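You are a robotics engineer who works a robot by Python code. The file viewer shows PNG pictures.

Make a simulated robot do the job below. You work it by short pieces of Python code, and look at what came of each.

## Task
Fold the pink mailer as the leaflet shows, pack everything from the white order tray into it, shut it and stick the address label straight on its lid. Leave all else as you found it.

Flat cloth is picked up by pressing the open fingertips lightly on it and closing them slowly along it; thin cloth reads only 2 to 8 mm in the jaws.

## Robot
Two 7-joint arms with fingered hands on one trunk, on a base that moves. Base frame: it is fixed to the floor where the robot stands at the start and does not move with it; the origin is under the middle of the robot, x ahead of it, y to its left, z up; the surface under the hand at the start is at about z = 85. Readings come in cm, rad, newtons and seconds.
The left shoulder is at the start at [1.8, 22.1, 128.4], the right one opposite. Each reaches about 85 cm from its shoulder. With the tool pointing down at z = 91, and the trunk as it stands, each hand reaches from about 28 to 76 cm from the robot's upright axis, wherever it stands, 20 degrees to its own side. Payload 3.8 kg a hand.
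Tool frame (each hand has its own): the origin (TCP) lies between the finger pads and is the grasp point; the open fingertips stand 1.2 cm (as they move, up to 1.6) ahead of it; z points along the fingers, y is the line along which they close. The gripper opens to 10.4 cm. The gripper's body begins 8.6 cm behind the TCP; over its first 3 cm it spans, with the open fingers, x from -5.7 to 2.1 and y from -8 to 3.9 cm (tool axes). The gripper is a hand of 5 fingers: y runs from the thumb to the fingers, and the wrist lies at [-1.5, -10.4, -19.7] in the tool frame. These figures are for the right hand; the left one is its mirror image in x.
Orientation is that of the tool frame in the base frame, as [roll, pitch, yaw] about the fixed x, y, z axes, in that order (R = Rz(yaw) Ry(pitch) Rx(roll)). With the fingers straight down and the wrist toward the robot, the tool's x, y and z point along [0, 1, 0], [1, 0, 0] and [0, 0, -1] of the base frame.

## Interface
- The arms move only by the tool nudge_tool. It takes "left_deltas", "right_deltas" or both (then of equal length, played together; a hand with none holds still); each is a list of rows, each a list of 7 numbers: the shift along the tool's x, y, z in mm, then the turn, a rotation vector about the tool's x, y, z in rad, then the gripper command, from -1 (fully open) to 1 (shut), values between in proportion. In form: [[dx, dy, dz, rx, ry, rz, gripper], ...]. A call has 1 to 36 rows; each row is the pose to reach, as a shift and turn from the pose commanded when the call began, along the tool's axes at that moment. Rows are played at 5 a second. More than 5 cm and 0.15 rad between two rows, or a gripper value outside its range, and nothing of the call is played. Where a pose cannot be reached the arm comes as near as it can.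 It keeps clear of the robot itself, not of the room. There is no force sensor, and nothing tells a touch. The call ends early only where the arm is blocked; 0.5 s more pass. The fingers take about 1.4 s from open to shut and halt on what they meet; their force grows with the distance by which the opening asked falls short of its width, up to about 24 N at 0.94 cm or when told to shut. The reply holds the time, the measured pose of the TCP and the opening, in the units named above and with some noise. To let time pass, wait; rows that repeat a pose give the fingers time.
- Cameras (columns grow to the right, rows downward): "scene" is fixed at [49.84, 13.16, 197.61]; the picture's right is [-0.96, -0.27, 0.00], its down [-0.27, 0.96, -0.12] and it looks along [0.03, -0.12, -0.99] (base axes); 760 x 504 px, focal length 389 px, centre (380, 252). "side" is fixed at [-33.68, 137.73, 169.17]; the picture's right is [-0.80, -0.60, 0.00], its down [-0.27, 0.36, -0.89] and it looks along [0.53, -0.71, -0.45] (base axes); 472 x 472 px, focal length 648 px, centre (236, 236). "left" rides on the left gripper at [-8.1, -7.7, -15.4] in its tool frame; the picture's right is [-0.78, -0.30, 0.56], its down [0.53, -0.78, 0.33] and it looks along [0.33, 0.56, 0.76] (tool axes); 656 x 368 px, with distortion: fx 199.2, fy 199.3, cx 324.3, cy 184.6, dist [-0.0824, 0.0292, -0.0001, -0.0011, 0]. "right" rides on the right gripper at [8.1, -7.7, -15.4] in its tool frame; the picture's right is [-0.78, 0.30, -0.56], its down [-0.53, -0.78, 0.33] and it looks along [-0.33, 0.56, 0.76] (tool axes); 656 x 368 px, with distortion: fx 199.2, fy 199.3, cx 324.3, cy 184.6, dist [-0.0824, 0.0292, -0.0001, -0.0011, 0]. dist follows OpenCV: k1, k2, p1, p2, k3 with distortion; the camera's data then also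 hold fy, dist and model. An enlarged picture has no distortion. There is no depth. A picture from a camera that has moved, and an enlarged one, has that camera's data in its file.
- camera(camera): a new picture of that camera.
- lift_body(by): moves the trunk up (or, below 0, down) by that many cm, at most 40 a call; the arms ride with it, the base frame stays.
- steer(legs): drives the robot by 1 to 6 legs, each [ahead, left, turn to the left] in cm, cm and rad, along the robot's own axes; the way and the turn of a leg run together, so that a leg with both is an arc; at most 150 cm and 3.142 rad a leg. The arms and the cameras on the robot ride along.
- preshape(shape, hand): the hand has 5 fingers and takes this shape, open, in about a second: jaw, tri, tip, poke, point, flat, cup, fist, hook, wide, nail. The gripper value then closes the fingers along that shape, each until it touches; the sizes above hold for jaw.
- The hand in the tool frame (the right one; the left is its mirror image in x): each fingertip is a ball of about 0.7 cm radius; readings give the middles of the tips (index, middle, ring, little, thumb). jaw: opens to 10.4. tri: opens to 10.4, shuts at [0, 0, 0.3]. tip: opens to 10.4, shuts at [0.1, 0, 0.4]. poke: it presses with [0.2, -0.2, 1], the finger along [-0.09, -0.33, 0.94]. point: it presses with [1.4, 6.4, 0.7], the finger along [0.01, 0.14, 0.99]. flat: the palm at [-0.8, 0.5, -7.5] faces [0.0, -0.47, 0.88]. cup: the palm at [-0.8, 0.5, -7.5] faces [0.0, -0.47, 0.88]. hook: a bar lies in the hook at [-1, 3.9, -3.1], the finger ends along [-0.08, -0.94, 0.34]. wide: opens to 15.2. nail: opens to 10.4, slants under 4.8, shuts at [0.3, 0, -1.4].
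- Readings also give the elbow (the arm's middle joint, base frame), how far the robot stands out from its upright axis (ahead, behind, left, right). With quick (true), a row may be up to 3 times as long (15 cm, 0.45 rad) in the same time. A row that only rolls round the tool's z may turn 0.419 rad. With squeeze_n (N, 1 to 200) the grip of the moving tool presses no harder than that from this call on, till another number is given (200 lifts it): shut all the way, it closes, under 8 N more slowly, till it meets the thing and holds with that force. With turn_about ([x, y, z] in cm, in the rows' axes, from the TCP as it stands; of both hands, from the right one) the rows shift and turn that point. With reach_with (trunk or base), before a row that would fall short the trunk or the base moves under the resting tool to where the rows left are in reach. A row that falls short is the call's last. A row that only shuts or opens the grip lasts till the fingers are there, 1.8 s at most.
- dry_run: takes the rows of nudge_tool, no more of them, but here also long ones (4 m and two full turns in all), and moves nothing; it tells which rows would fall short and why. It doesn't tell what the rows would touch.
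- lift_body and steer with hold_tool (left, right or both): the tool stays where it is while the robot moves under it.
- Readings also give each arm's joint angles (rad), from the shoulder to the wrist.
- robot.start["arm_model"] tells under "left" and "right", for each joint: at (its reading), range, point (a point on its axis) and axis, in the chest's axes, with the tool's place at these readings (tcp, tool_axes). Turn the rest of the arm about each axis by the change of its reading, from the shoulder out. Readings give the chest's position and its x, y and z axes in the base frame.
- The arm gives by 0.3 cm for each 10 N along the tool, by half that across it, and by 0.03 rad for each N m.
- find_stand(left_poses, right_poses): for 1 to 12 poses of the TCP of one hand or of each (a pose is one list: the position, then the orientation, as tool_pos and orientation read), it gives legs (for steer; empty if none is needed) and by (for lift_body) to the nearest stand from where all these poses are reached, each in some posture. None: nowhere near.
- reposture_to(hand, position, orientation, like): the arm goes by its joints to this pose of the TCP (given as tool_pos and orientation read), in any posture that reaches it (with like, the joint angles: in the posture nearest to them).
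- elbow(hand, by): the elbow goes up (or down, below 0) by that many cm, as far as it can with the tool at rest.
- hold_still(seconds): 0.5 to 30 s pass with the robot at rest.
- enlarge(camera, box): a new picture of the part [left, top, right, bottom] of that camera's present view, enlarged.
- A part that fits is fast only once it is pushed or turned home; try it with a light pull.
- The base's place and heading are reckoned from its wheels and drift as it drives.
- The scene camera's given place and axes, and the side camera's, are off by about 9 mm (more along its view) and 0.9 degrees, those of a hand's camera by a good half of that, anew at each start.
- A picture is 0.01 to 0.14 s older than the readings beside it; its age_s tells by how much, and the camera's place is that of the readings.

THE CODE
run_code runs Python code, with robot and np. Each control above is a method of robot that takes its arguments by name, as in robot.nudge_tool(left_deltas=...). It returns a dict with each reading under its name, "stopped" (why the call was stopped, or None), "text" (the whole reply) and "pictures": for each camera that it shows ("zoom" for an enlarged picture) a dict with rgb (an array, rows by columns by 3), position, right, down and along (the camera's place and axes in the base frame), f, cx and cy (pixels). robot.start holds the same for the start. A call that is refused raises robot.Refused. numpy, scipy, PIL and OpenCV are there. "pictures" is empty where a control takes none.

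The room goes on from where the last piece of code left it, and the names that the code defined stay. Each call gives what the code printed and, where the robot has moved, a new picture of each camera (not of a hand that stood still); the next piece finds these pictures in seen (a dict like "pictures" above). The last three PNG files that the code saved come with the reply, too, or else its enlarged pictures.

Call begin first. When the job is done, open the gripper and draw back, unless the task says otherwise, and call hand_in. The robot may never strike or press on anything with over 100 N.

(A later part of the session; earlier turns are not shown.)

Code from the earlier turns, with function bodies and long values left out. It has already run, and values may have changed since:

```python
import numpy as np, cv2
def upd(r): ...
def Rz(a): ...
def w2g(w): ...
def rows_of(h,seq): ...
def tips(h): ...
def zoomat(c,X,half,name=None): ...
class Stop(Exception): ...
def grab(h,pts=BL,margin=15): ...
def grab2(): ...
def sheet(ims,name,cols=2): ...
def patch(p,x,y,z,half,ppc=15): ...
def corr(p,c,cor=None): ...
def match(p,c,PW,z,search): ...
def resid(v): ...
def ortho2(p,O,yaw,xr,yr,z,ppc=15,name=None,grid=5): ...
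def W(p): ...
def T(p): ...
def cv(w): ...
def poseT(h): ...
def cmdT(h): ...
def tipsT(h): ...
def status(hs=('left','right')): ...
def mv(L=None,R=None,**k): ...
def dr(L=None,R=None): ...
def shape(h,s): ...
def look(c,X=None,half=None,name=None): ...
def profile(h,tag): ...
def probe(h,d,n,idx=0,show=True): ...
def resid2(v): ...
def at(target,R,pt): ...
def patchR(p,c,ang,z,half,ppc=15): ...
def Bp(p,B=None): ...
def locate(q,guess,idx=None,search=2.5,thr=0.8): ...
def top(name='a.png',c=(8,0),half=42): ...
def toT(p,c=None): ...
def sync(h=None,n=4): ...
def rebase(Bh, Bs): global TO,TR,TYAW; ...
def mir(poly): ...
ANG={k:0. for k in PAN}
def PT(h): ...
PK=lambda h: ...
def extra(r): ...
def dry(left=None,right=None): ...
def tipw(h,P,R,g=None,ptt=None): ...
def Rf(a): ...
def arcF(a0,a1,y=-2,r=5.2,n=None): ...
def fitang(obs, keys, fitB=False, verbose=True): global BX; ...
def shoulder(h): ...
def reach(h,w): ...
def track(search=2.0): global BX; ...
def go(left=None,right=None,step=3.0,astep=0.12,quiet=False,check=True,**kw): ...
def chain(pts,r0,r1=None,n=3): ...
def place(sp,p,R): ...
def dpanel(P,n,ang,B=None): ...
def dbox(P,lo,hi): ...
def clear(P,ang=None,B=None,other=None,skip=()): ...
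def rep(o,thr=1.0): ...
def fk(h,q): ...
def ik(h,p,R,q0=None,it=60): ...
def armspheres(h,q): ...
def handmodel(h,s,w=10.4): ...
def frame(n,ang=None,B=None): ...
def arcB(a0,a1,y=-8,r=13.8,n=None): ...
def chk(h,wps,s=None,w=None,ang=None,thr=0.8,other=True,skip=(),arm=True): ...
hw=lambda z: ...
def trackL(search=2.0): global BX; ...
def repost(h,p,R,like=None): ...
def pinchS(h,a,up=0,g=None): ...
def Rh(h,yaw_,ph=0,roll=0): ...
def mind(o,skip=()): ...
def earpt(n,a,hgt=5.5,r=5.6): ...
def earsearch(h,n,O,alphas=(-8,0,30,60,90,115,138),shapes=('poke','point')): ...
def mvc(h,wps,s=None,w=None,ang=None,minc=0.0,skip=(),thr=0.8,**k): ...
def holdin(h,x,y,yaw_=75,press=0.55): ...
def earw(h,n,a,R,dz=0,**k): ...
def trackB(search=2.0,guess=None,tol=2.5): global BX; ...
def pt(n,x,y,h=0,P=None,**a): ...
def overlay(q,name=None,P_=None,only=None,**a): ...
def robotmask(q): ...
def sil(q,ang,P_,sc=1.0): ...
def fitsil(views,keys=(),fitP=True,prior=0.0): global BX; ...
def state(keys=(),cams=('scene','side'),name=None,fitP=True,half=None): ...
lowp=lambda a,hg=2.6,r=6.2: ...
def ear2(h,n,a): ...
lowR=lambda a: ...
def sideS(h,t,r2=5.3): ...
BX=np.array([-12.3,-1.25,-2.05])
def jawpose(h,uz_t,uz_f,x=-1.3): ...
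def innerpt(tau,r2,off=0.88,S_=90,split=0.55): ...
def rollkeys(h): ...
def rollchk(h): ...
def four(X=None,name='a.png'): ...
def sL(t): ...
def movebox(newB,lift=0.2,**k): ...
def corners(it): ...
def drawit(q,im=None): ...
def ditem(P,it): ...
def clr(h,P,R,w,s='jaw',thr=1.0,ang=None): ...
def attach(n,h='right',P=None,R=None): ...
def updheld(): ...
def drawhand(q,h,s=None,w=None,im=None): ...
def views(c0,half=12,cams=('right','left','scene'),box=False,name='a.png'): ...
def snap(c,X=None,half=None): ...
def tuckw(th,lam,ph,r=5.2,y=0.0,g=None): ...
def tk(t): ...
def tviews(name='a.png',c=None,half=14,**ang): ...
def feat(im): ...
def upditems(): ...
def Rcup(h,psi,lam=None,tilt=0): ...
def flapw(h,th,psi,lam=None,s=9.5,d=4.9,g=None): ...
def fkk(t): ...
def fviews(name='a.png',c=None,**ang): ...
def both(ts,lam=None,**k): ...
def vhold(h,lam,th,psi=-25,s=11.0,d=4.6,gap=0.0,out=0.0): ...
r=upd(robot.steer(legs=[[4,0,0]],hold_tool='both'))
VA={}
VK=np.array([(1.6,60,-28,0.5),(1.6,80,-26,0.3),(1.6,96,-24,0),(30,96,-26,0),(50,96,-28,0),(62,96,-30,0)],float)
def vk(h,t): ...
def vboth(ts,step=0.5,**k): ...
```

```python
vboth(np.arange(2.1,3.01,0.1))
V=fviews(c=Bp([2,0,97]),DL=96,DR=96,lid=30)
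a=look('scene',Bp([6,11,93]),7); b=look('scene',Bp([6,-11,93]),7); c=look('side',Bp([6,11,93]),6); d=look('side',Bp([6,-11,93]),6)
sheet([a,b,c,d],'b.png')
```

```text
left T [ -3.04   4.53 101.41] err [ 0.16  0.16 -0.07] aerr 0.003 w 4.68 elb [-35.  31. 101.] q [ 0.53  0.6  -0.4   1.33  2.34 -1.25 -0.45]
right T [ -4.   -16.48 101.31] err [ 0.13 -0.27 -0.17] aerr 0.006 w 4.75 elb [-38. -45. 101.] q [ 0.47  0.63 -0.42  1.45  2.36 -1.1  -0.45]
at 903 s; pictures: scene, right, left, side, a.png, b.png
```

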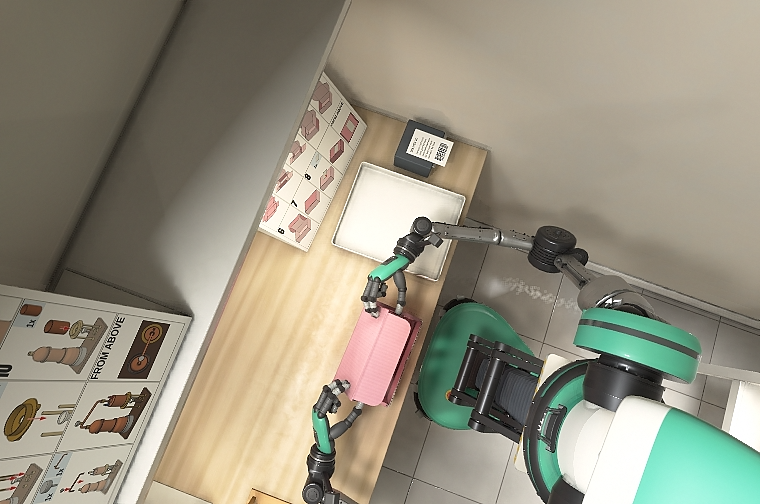

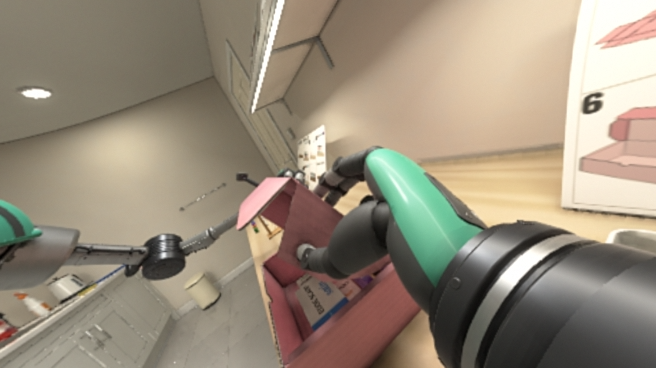

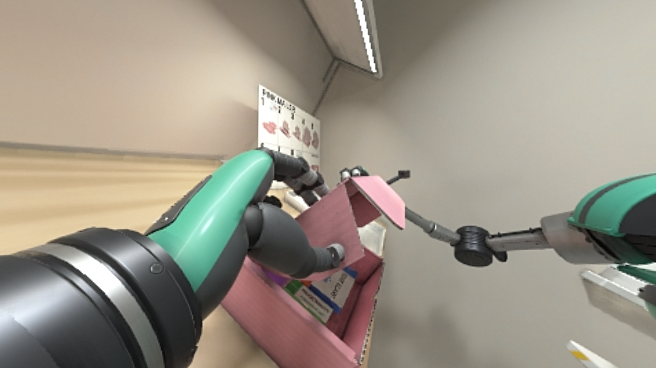

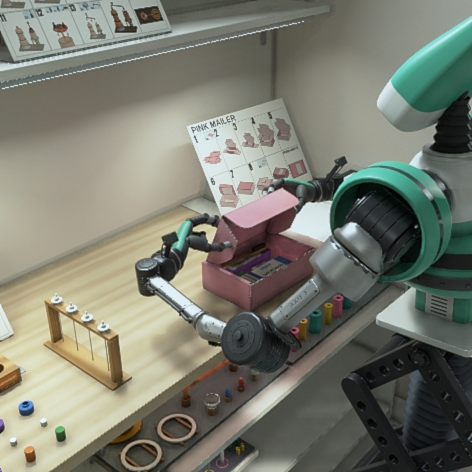

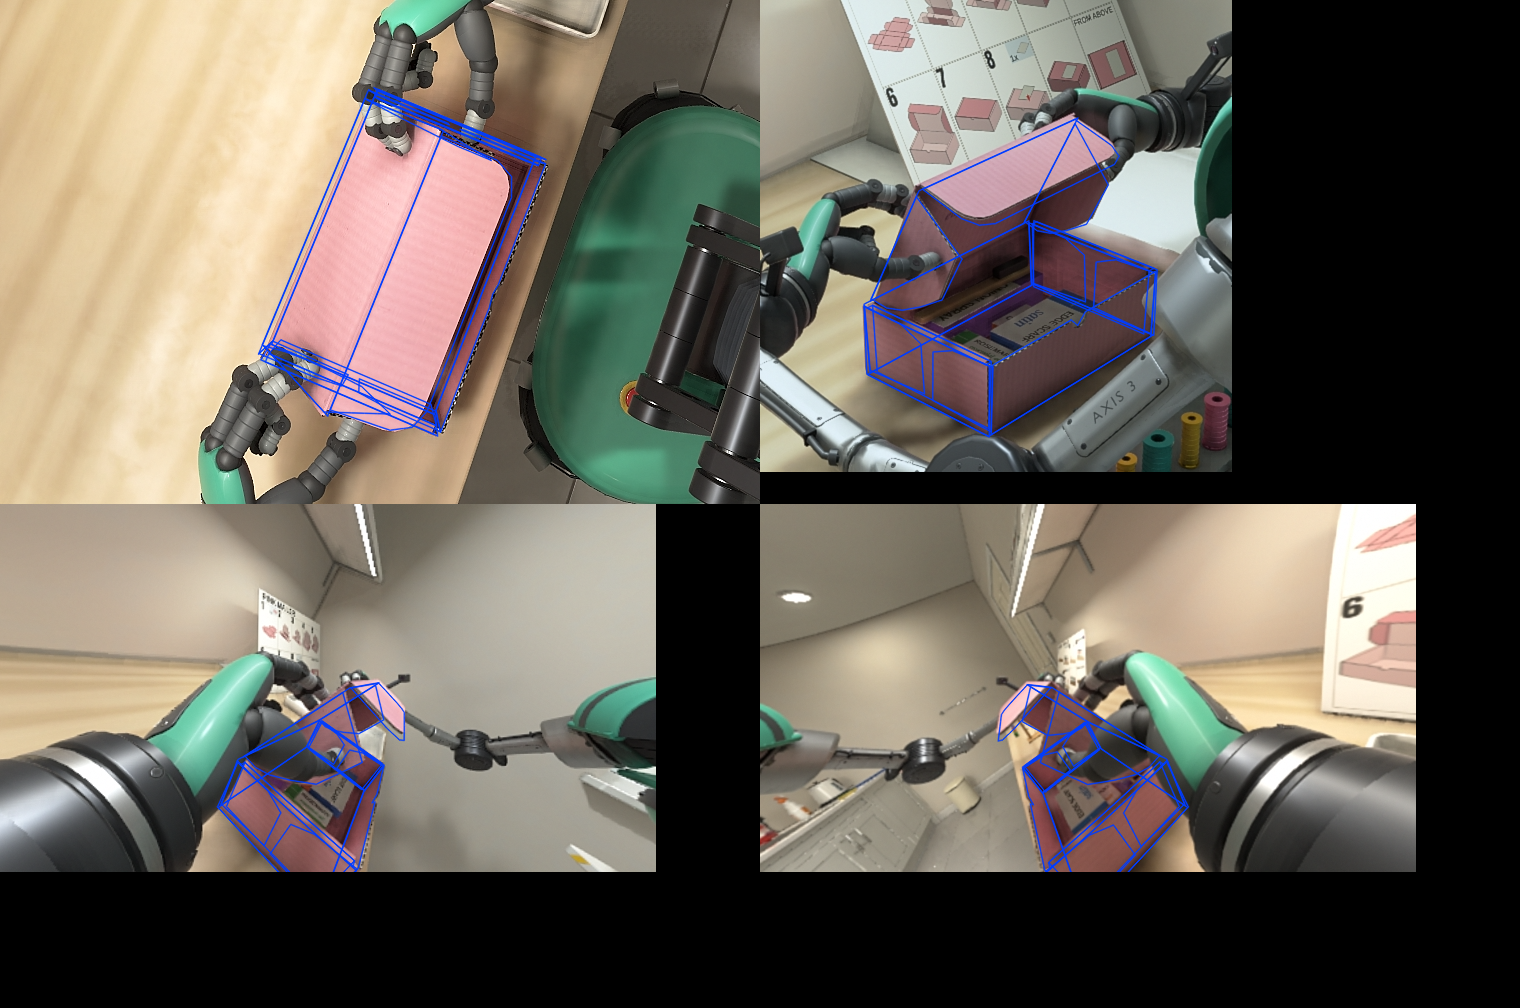

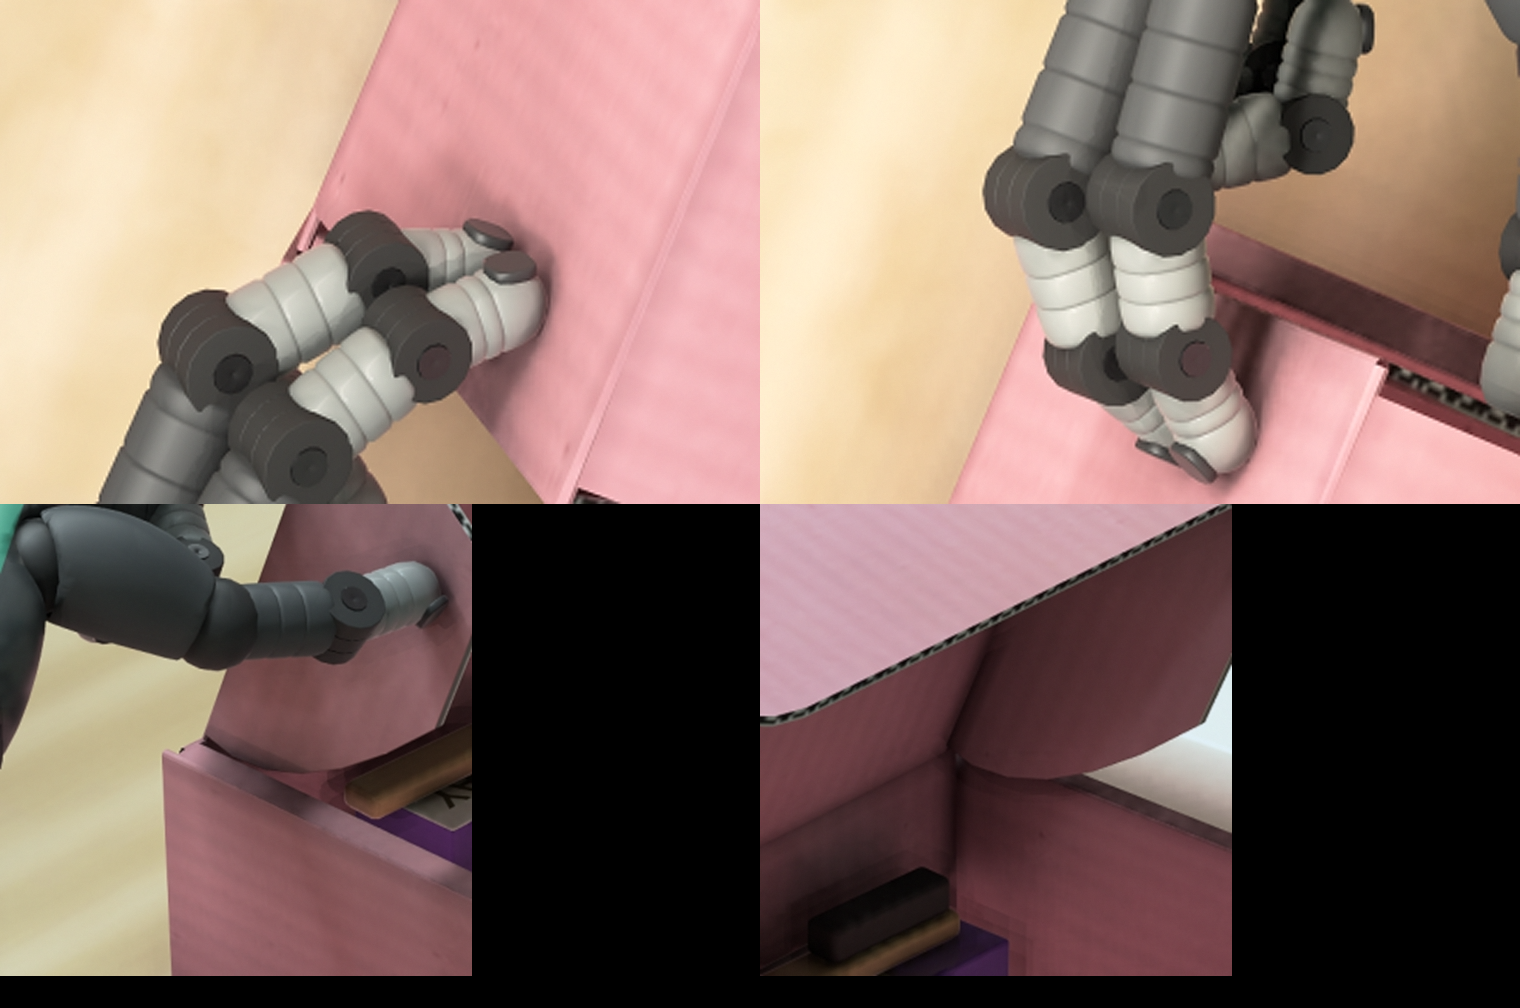

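```python
vboth(np.arange(3.1,4.01,0.1))
V=fviews('b.png',c=Bp([0,0,94]),DL=96,DR=96,lid=50)
vboth(np.arange(4.2,5.01,0.2))
V=fviews(c=Bp([0,0,94]),DL=96,DR=96,lid=62)
```

```text
left T [-5.88  4.43 98.72] err [ 0.03  0.07 -0.01] aerr 0.003 w 4.74 elb [-36.  31. 100.] q [ 0.45  0.58 -0.34  1.36  2.33 -1.33 -0.83]
right T [ -6.75 -16.    98.59] err [ 0.09 -0.04 -0.14] aerr 0.003 w 4.78 elb [-39. -44. 100.] q [ 0.38  0.59 -0.37  1.47  2.34 -1.2  -0.83]
left T [-7.07  4.22 96.63] err [-0.04 -0.06 -0.07] aerr 0.004 w 4.9 elb [-37.  30.  99.] q [ 0.42  0.55 -0.32  1.36  2.29 -1.39 -1.04]
right T [ -7.76 -15.96  96.55] err [ 0.17 -0.18 -0.15] aerr 0.006 w 4.92 elb [-40. -43.  99.] q [ 0.35  0.57 -0.34  1.47  2.29 -1.25 -1.04]
at 907 s; pictures: scene, right, left, side, b.png, a.png
```

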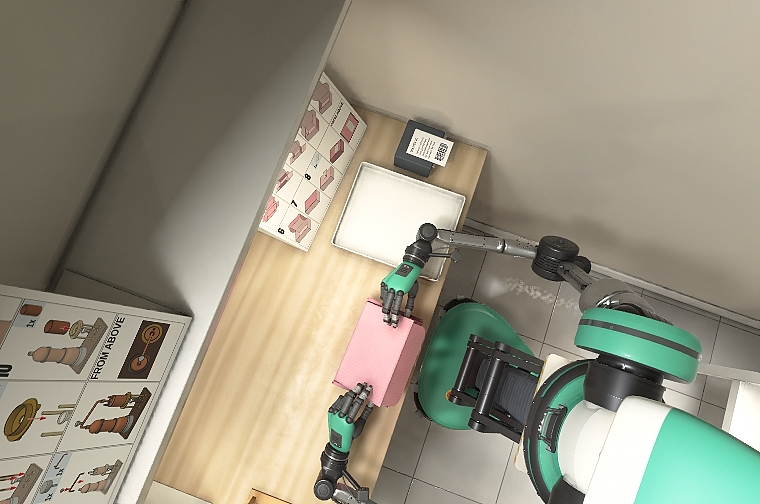

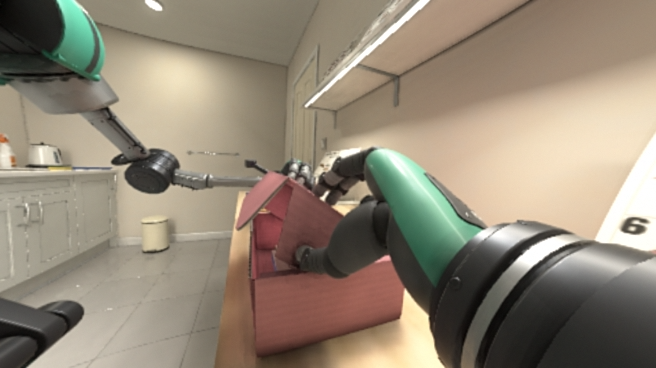

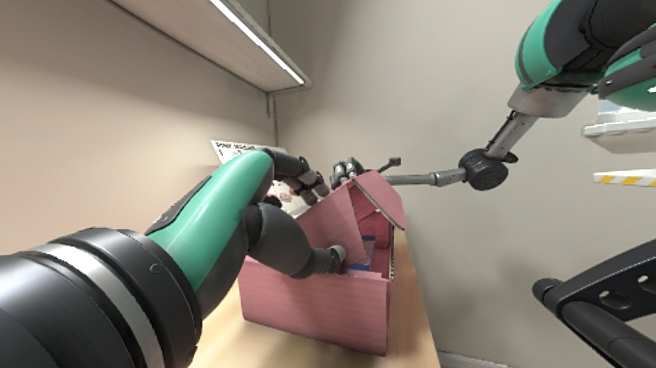

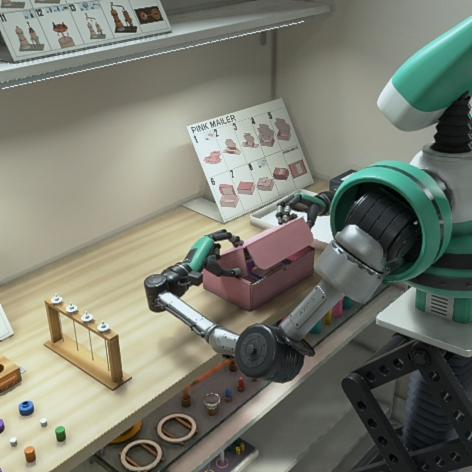

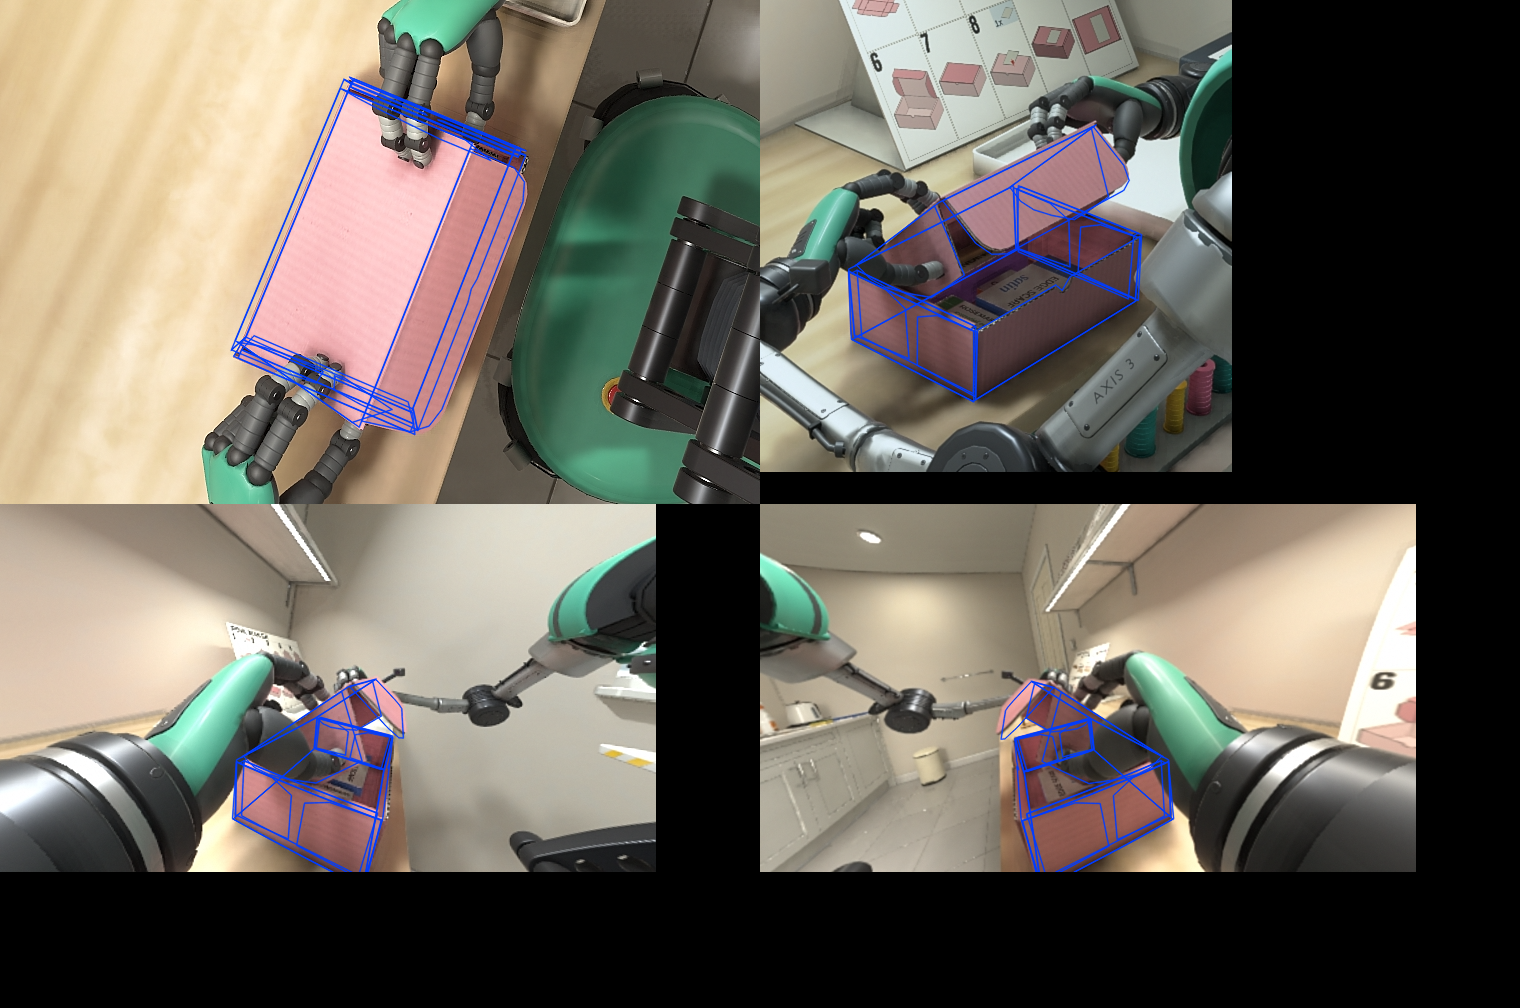

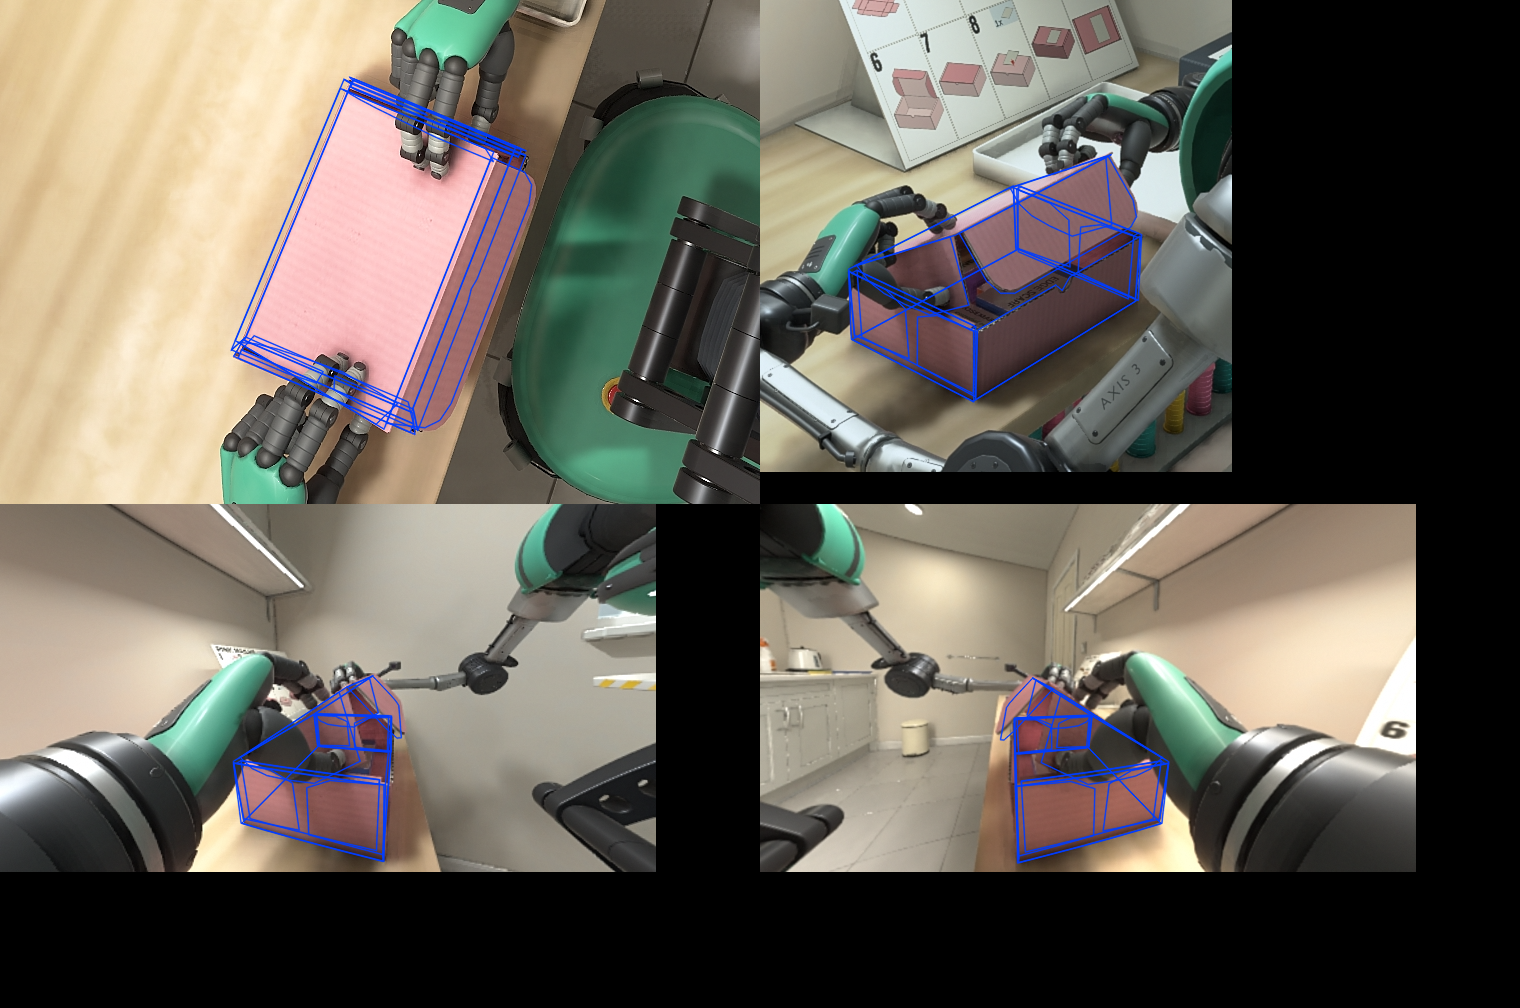

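```python
def off(h,w,dy,dz=0):
    sy=1 if h=='left' else -1; return (w[0]+Rz(BX[2])@[0,sy*dy,dz],w[1],w[2])
mv(L=[off('left',vk('left',5),0.9)],R=[off('right',vk('right',5),0.9)],step=0.3,squeeze_n=200)
ts=[4.7,4.3,4,3.7,3.4]
mv(L=[off('left',vk('left',t),1.0) for t in ts],R=[off('right',vk('right',t),1.0) for t in ts],step=0.5,astep=0.05,squeeze_n=200)
upd(robot.hold_still(seconds=1))
ANG.update(DL=88,DR=88,lid=50,B=88)
V=state(('lid','B','tuck'),cams=('scene','side','left','right'),fitP=False)
V=fviews(c=Bp([0,0,94]))
```

```text
left T [-6.78  5.14 96.64] err [ 0.21 -0.03 -0.06] aerr 0.003 w 4.9 elb [-37.  31.  99.] q [ 0.42  0.56 -0.31  1.34  2.3  -1.41 -1.04]
right T [ -7.85 -16.71  96.57] err [ 0.12 -0.04 -0.13] aerr 0.005 w 4.96 elb [-40. -44.  99.] q [ 0.36  0.59 -0.35  1.46  2.32 -1.26 -1.05]
left T [ -4.25   5.44 100.54] err [0.1  0.08 0.04] aerr 0.007 w 4.7 elb [-35.  31. 101.] q [ 0.5   0.61 -0.37  1.33  2.36 -1.3  -0.61]
right T [ -5.41 -17.26 100.35] err [-0.04 -0.15 -0.15] aerr 0.005 w 4.75 elb [-38. -45. 100.] q [ 0.43  0.63 -0.39  1.46  2.37 -1.16 -0.61]
fit [-5.37 -5.85 -2.59] {'lid': 45.6, 'B': 90.7, 'tuck': 80.1} err [985, 314, 642, 662]
at 913 s; pictures: scene, right, left, side, a.png
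```

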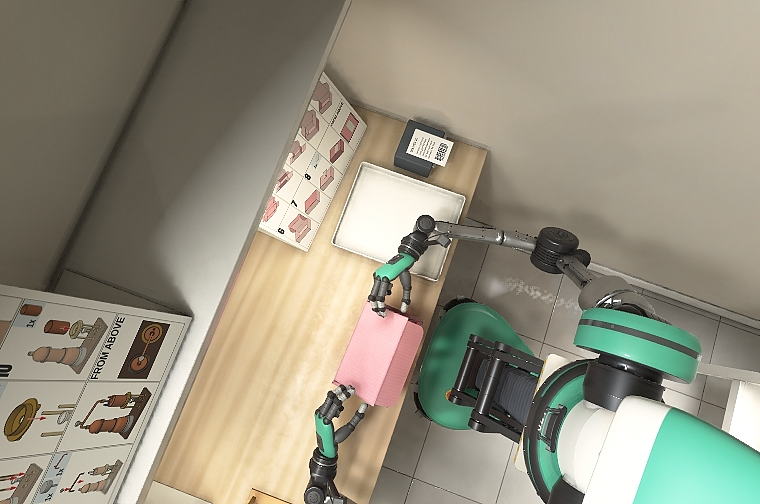

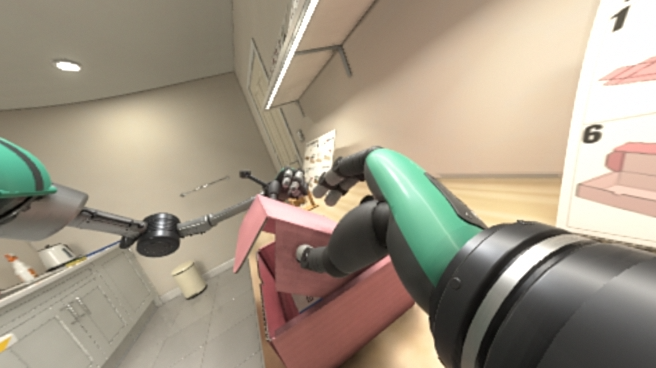

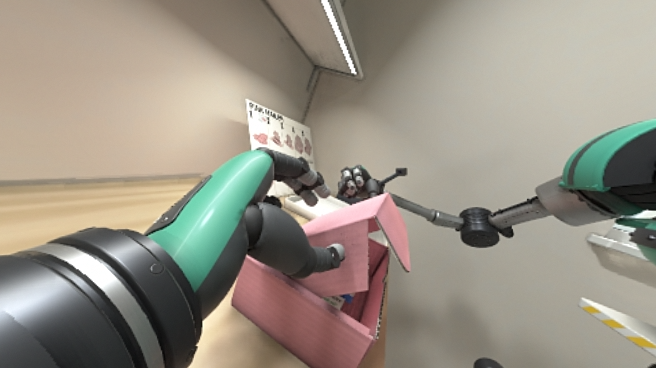

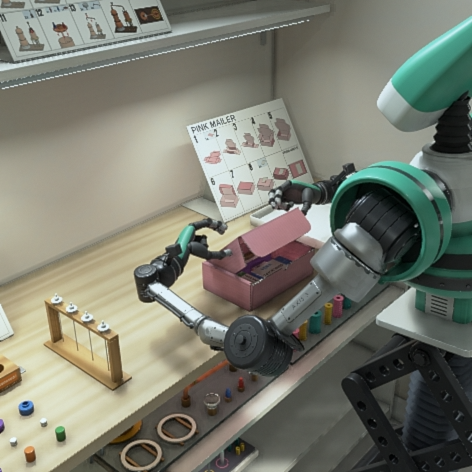

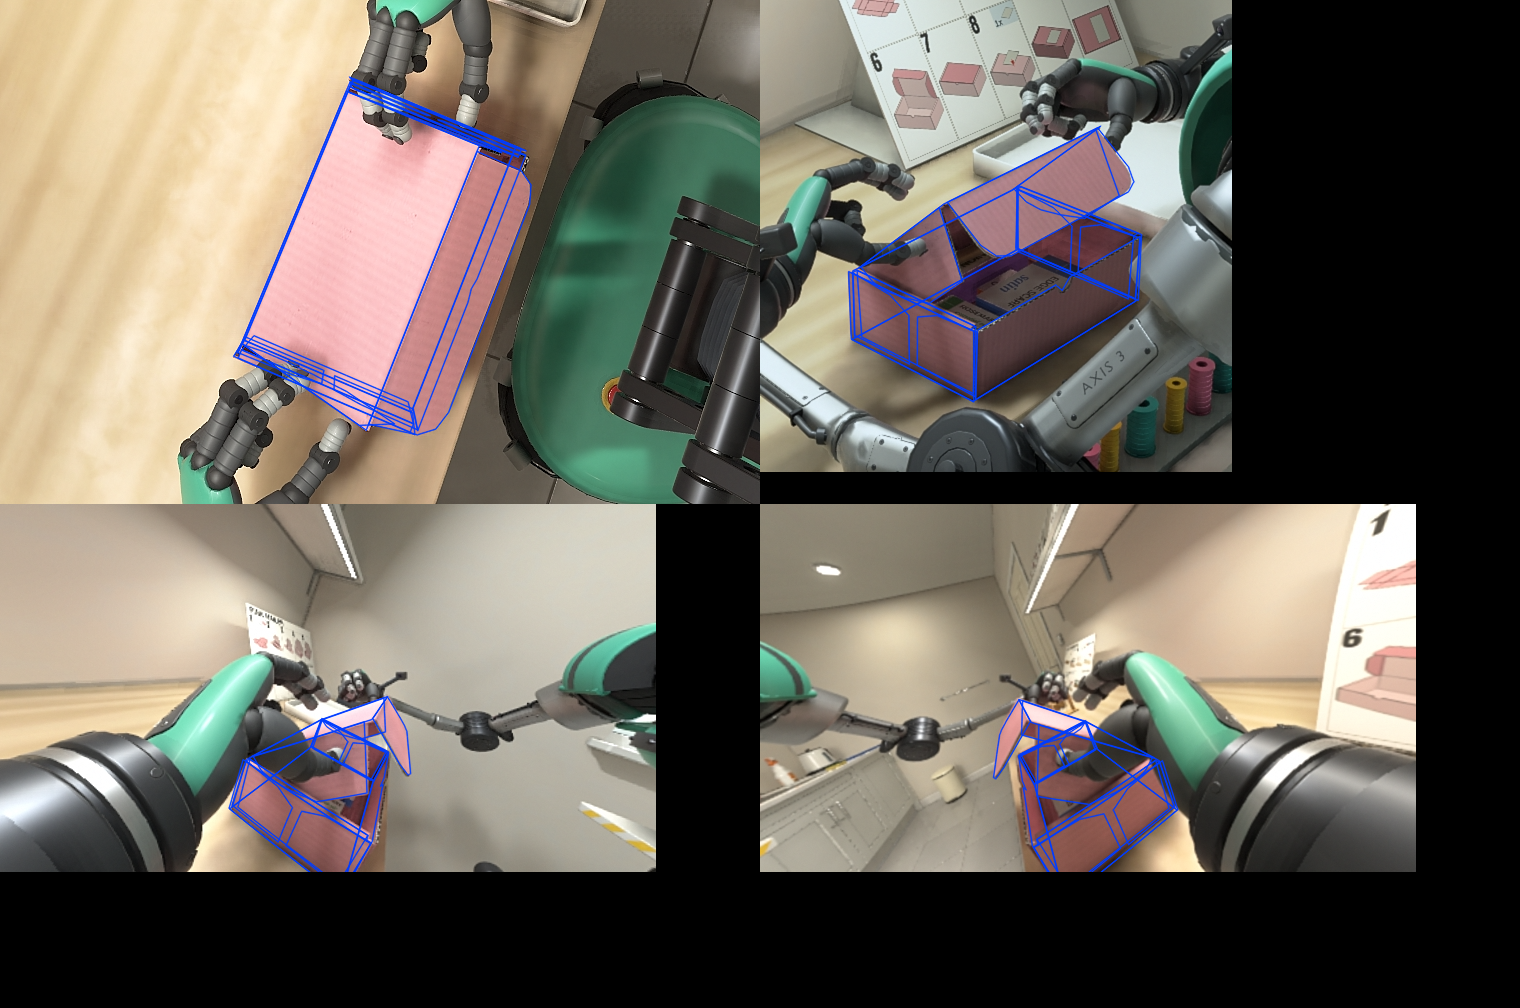

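```python
ANG.update(B=90.3,lid=46,tuck=80)
pl,Rl=cmdT('left'); pr,Rr=cmdT('right')
mv(L=[(pl+[0,2.5,0.5],Rl),(np.array([-7,10,101]),Rcup('left',-5,45))],R=[(pr+[0,-3,1],Rr),(np.array([-6,-25,106]),Rh('right',70,35))],step=1.5,squeeze_n=200)
r=upd(robot.steer(legs=[[-6,0,0]],hold_tool='both')); print(r['stopped'],extra(r)); sync(n=2); status()
def two(Pt_,Pf):
    d=Rz(BX[2]).T@(Pf-Pt_); ph=np.degrees(np.arctan2(d[2],d[0])); R=Rh('right',0,ph)
    return ((Pt_+Pf)/2-0.33*R[:,2],R,w2g(np.linalg.norm(d)-1.5))
def thold(lam,th,sf,r=4.3,gap=0.0):
    A_=dict(lid=lam,tuck=th); return two(pt('tuck',30.05+r,0,-0.92-gap,**A_),pt('lid',15+sf,0,-0.9-gap,**A_))
HK=np.array([(46,80,12,0.7),(46,80,12,0),(52,92,11.6),(57,104,11.2),(61,107,11),(68,107,10.6)][2:],float)
HK=np.array([(46,80,12),(52,92,11.6),(57,104,11.2),(61,107,11),(68,107,10.6)],float)
for k in HK:
    w=thold(*k); wd=(1-w[2])*5.2
    print(k,w[0].round(1),round(wd,1),round(np.degrees(np.arcsin(w[1][2,1]))),reach('right',w),rep(clear(place(handmodel('right','jaw',wd),*w[:2]),dict(lid=k[0],tuck=k[1])),1.2))
w=thold(*HK[0],gap=0.6); ap=[(np.array([-9,-18,109]),Rh('right',35,10),w[2]),(w[0]+[-1,0,5],w[1]),w]
chk('right',ap,s='jaw',w=6.3,thr=2.5)
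dr(R=ap+[thold(*k) for k in HK])
```

```text
left T [ -6.94  10.12 101.06] err [0.06 0.12 0.06] aerr 0.005 w 4.7 elb [-44.  30.  97.] q [ 0.12  0.51 -0.03  1.52  2.5  -1.21 -0.87]
right T [ -6.11 -25.08 105.8 ] err [-0.11 -0.08 -0.2 ] aerr 0.004 w 4.75 elb [-43. -53. 108.] q [ 0.32  1.03 -0.14  1.93  2.06 -0.99 -0.96]
None []
left T [ -6.89   9.95 100.91] err [ 0. -0.  0.] aerr 0.000 w 4.7 elb [-44.  28.  97.] q [ 0.36  0.45 -0.1   1.25  2.45 -1.28 -0.88]
right T [ -5.95 -25.11 106.02] err [0. 0. 0.] aerr 0.000 w 4.75 elb [-44. -50. 107.] q [ 0.6   0.88 -0.31  1.68  1.97 -1.09 -0.98]
[46. 80. 12.] [ -9.2  -5.7 101.5] 5.3 3 [40.6] {'lid': (-0.03, -4), 'tuck': (0.15, -1)}
[52.  92.  11.6] [-9.7 -5.7 99.8] 5.2 13 [38.] {'lid': (-0.03, -4), 'tuck': (0.14, -1)}
[ 57.  104.   11.2] [-9.8 -5.6 98.3] 5.0 22 [36.9] {'lid': (-0.03, -4), 'tuck': (0.14, -1)}
[ 61. 107.  11.] [-9.9 -5.6 97.4] 4.9 26 [36.6] {'lid': (-0.03, -4), 'tuck': (0.14, -1)}
[ 68.  107.   10.6] [-10.3  -5.6  95.8] 5.2 31 [36.9] {'F': (0.87, -1), 'lid': (-0.03, -4), 'tuck': (0.14, -1)}
right 18 steps; reach 35.3 43.9 {'lid': (0.63, -4, 17), 'tuck': (0.81, -1, 17)}
12 rows: ['every row is in reach']
at 919 s; pictures: scene, right, left, side
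```

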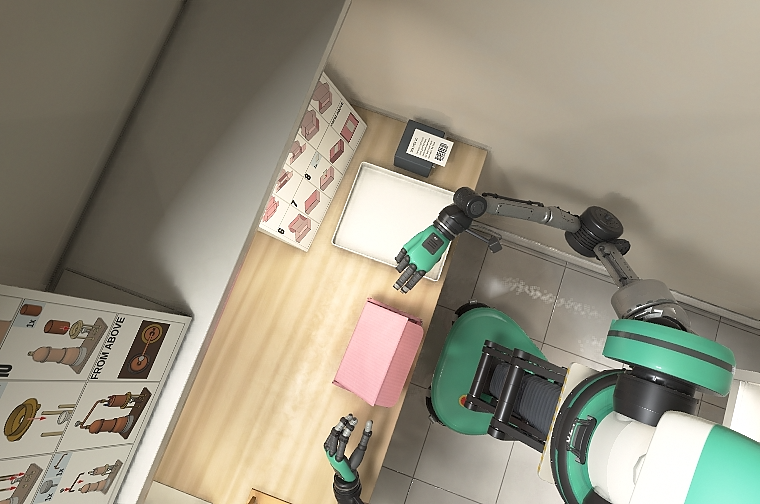

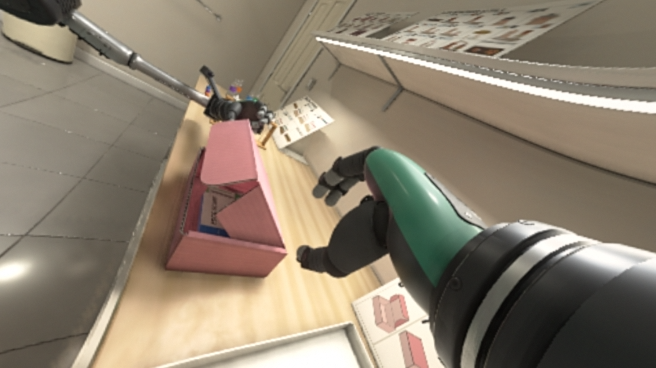

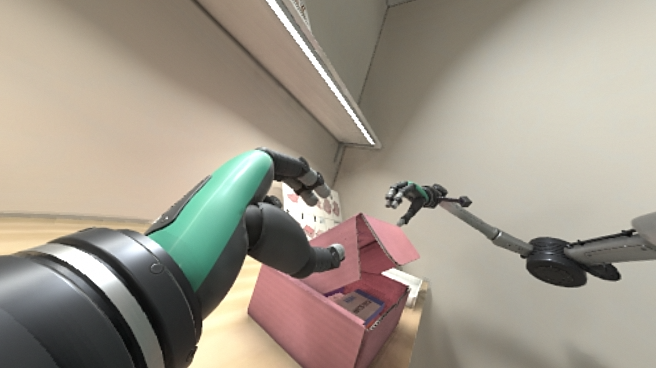

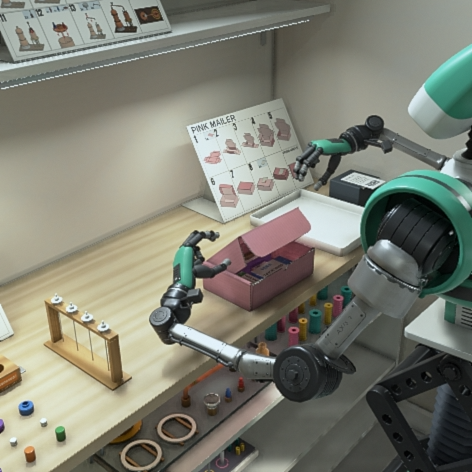

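```python
MASKIT=True
V=state(('lid','tuck'),cams=('scene','side','left','right')); upditems()
lam0=ANG['lid']; HK[0,0]=lam0; HK[0,1]=ANG['tuck']
w=thold(*HK[0],gap=0.6); ap=[(np.array([-9,-18,109]),Rh('right',35,10),w[2]),(w[0]+[-1,0,5],w[1]),w]
mvc('right',ap[:2],s='jaw',w=6.3,thr=2.5,step=2.5,squeeze_n=200)
mv(R=[w],step=1.0)
def cviews(name='a.png',**ang):
    c=Bp([-4,0,95]); V=[look('left',c,12),look('side',c,15),look('right',c,14),look('scene',c,20)]
    sheet([overlay(q,**ang) for q in V],name); return V
V=cviews()
```

```text
fit [-5.43 -5.79 -2.36] {'lid': 46.4, 'tuck': 81.2} err [636, 1456, 400, 1099]
right 15 steps; reach 35.3 43.9 {}
right T [-10.37  -5.56 106.73] err [-0.1   0.07 -0.12] aerr 0.007 w 6.07 elb [-29. -35. 111.] q [ 1.19  0.31 -1.04  1.95  0.52 -1.89  1.18]
right T [ -9.24  -5.63 101.58] err [ 0.04 -0.   -0.27] aerr 0.007 w 6.07 elb [-30. -36. 109.] q [ 1.11  0.34 -1.1   1.92  0.45 -1.77  1.18]
at 924 s; pictures: scene, right, side, a.png
```

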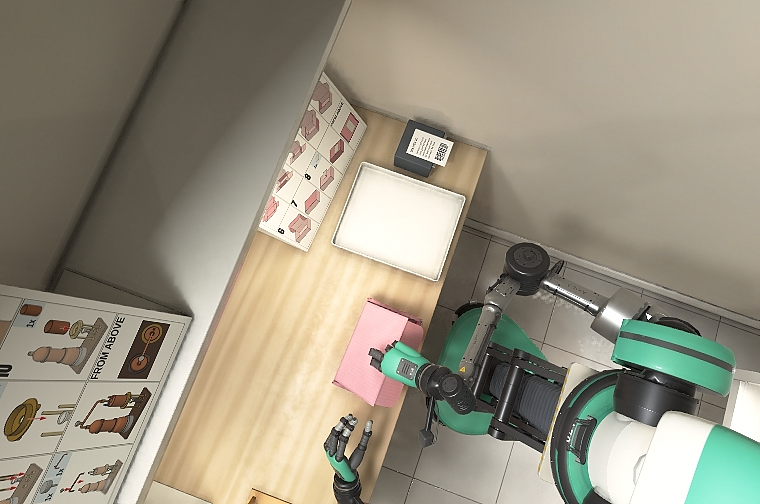

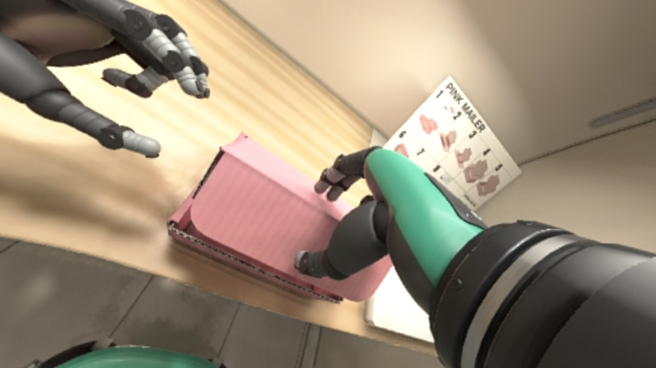

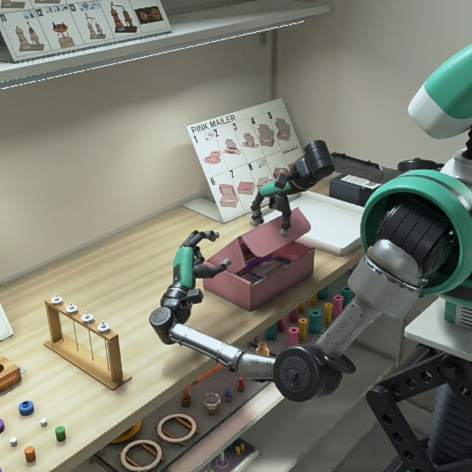

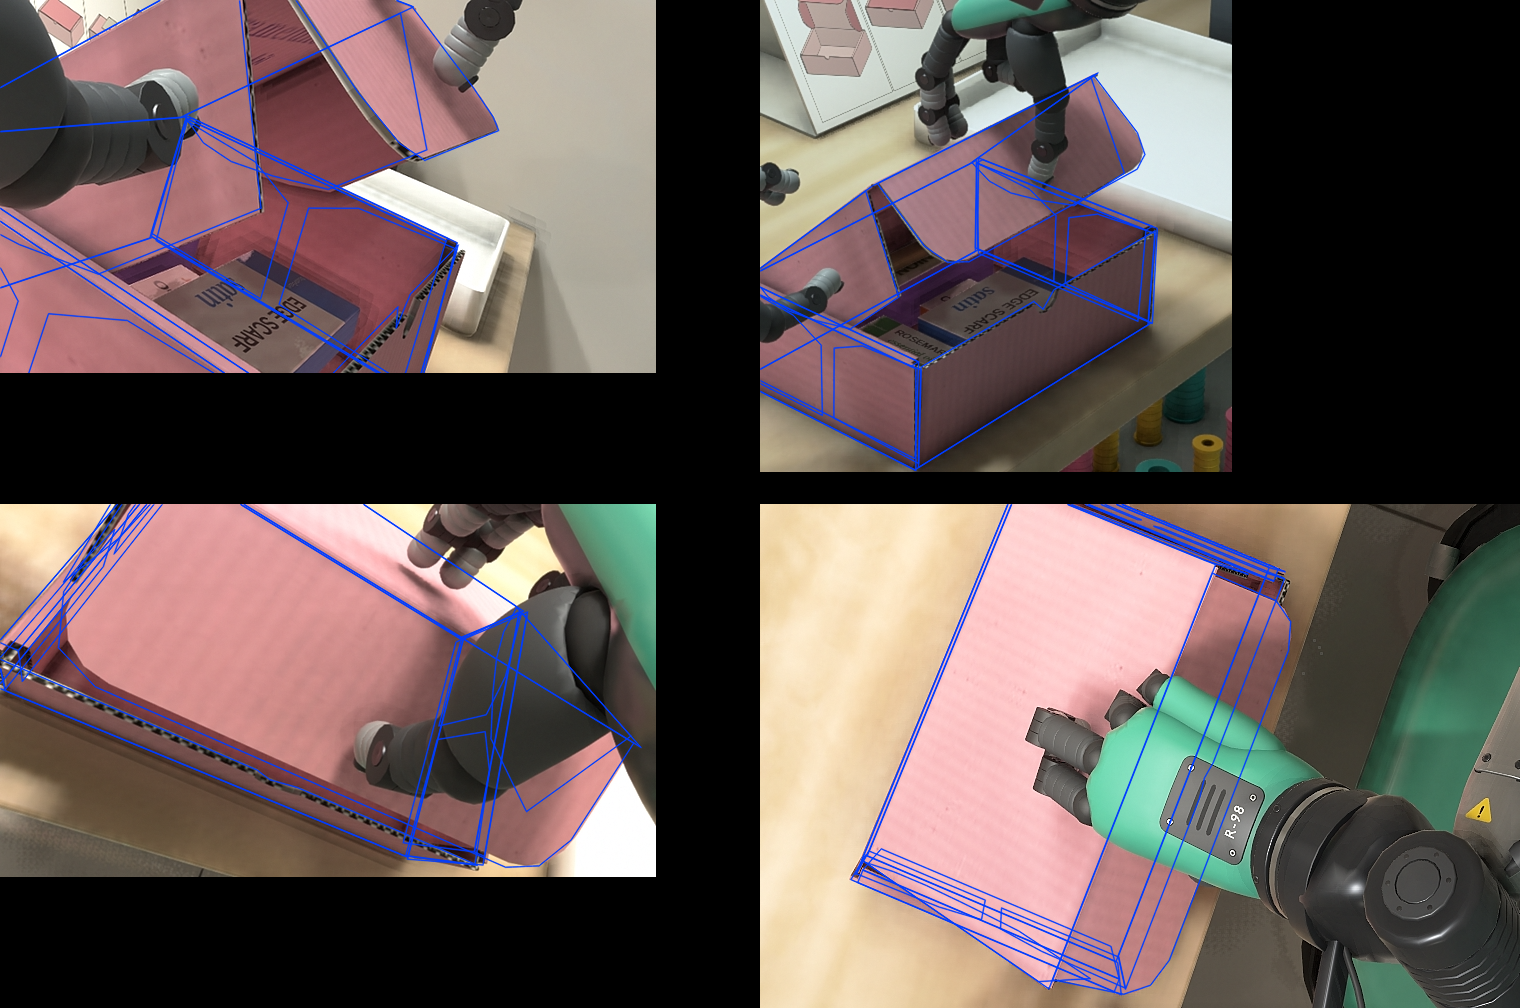

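```python
def hk(t): return thold(*[np.interp(t,np.arange(len(HK)),HK[:,j]) for j in range(3)])
mv(R=[hk(t) for t in (0,0.5,1,1.5,2,2.5)],step=0.3,astep=0.04,squeeze_n=200)
V=cviews(lid=59,tuck=105.5)
```

```text
right T [-10.07  -5.58  97.81] err [-0.15  0.02 -0.02] aerr 0.007 w 4.97 elb [-32. -39. 107.] q [ 1.02  0.44 -1.35  2.08 -0.02 -1.65  1.38]
at 927 s; pictures: scene, right, side, a.png
```

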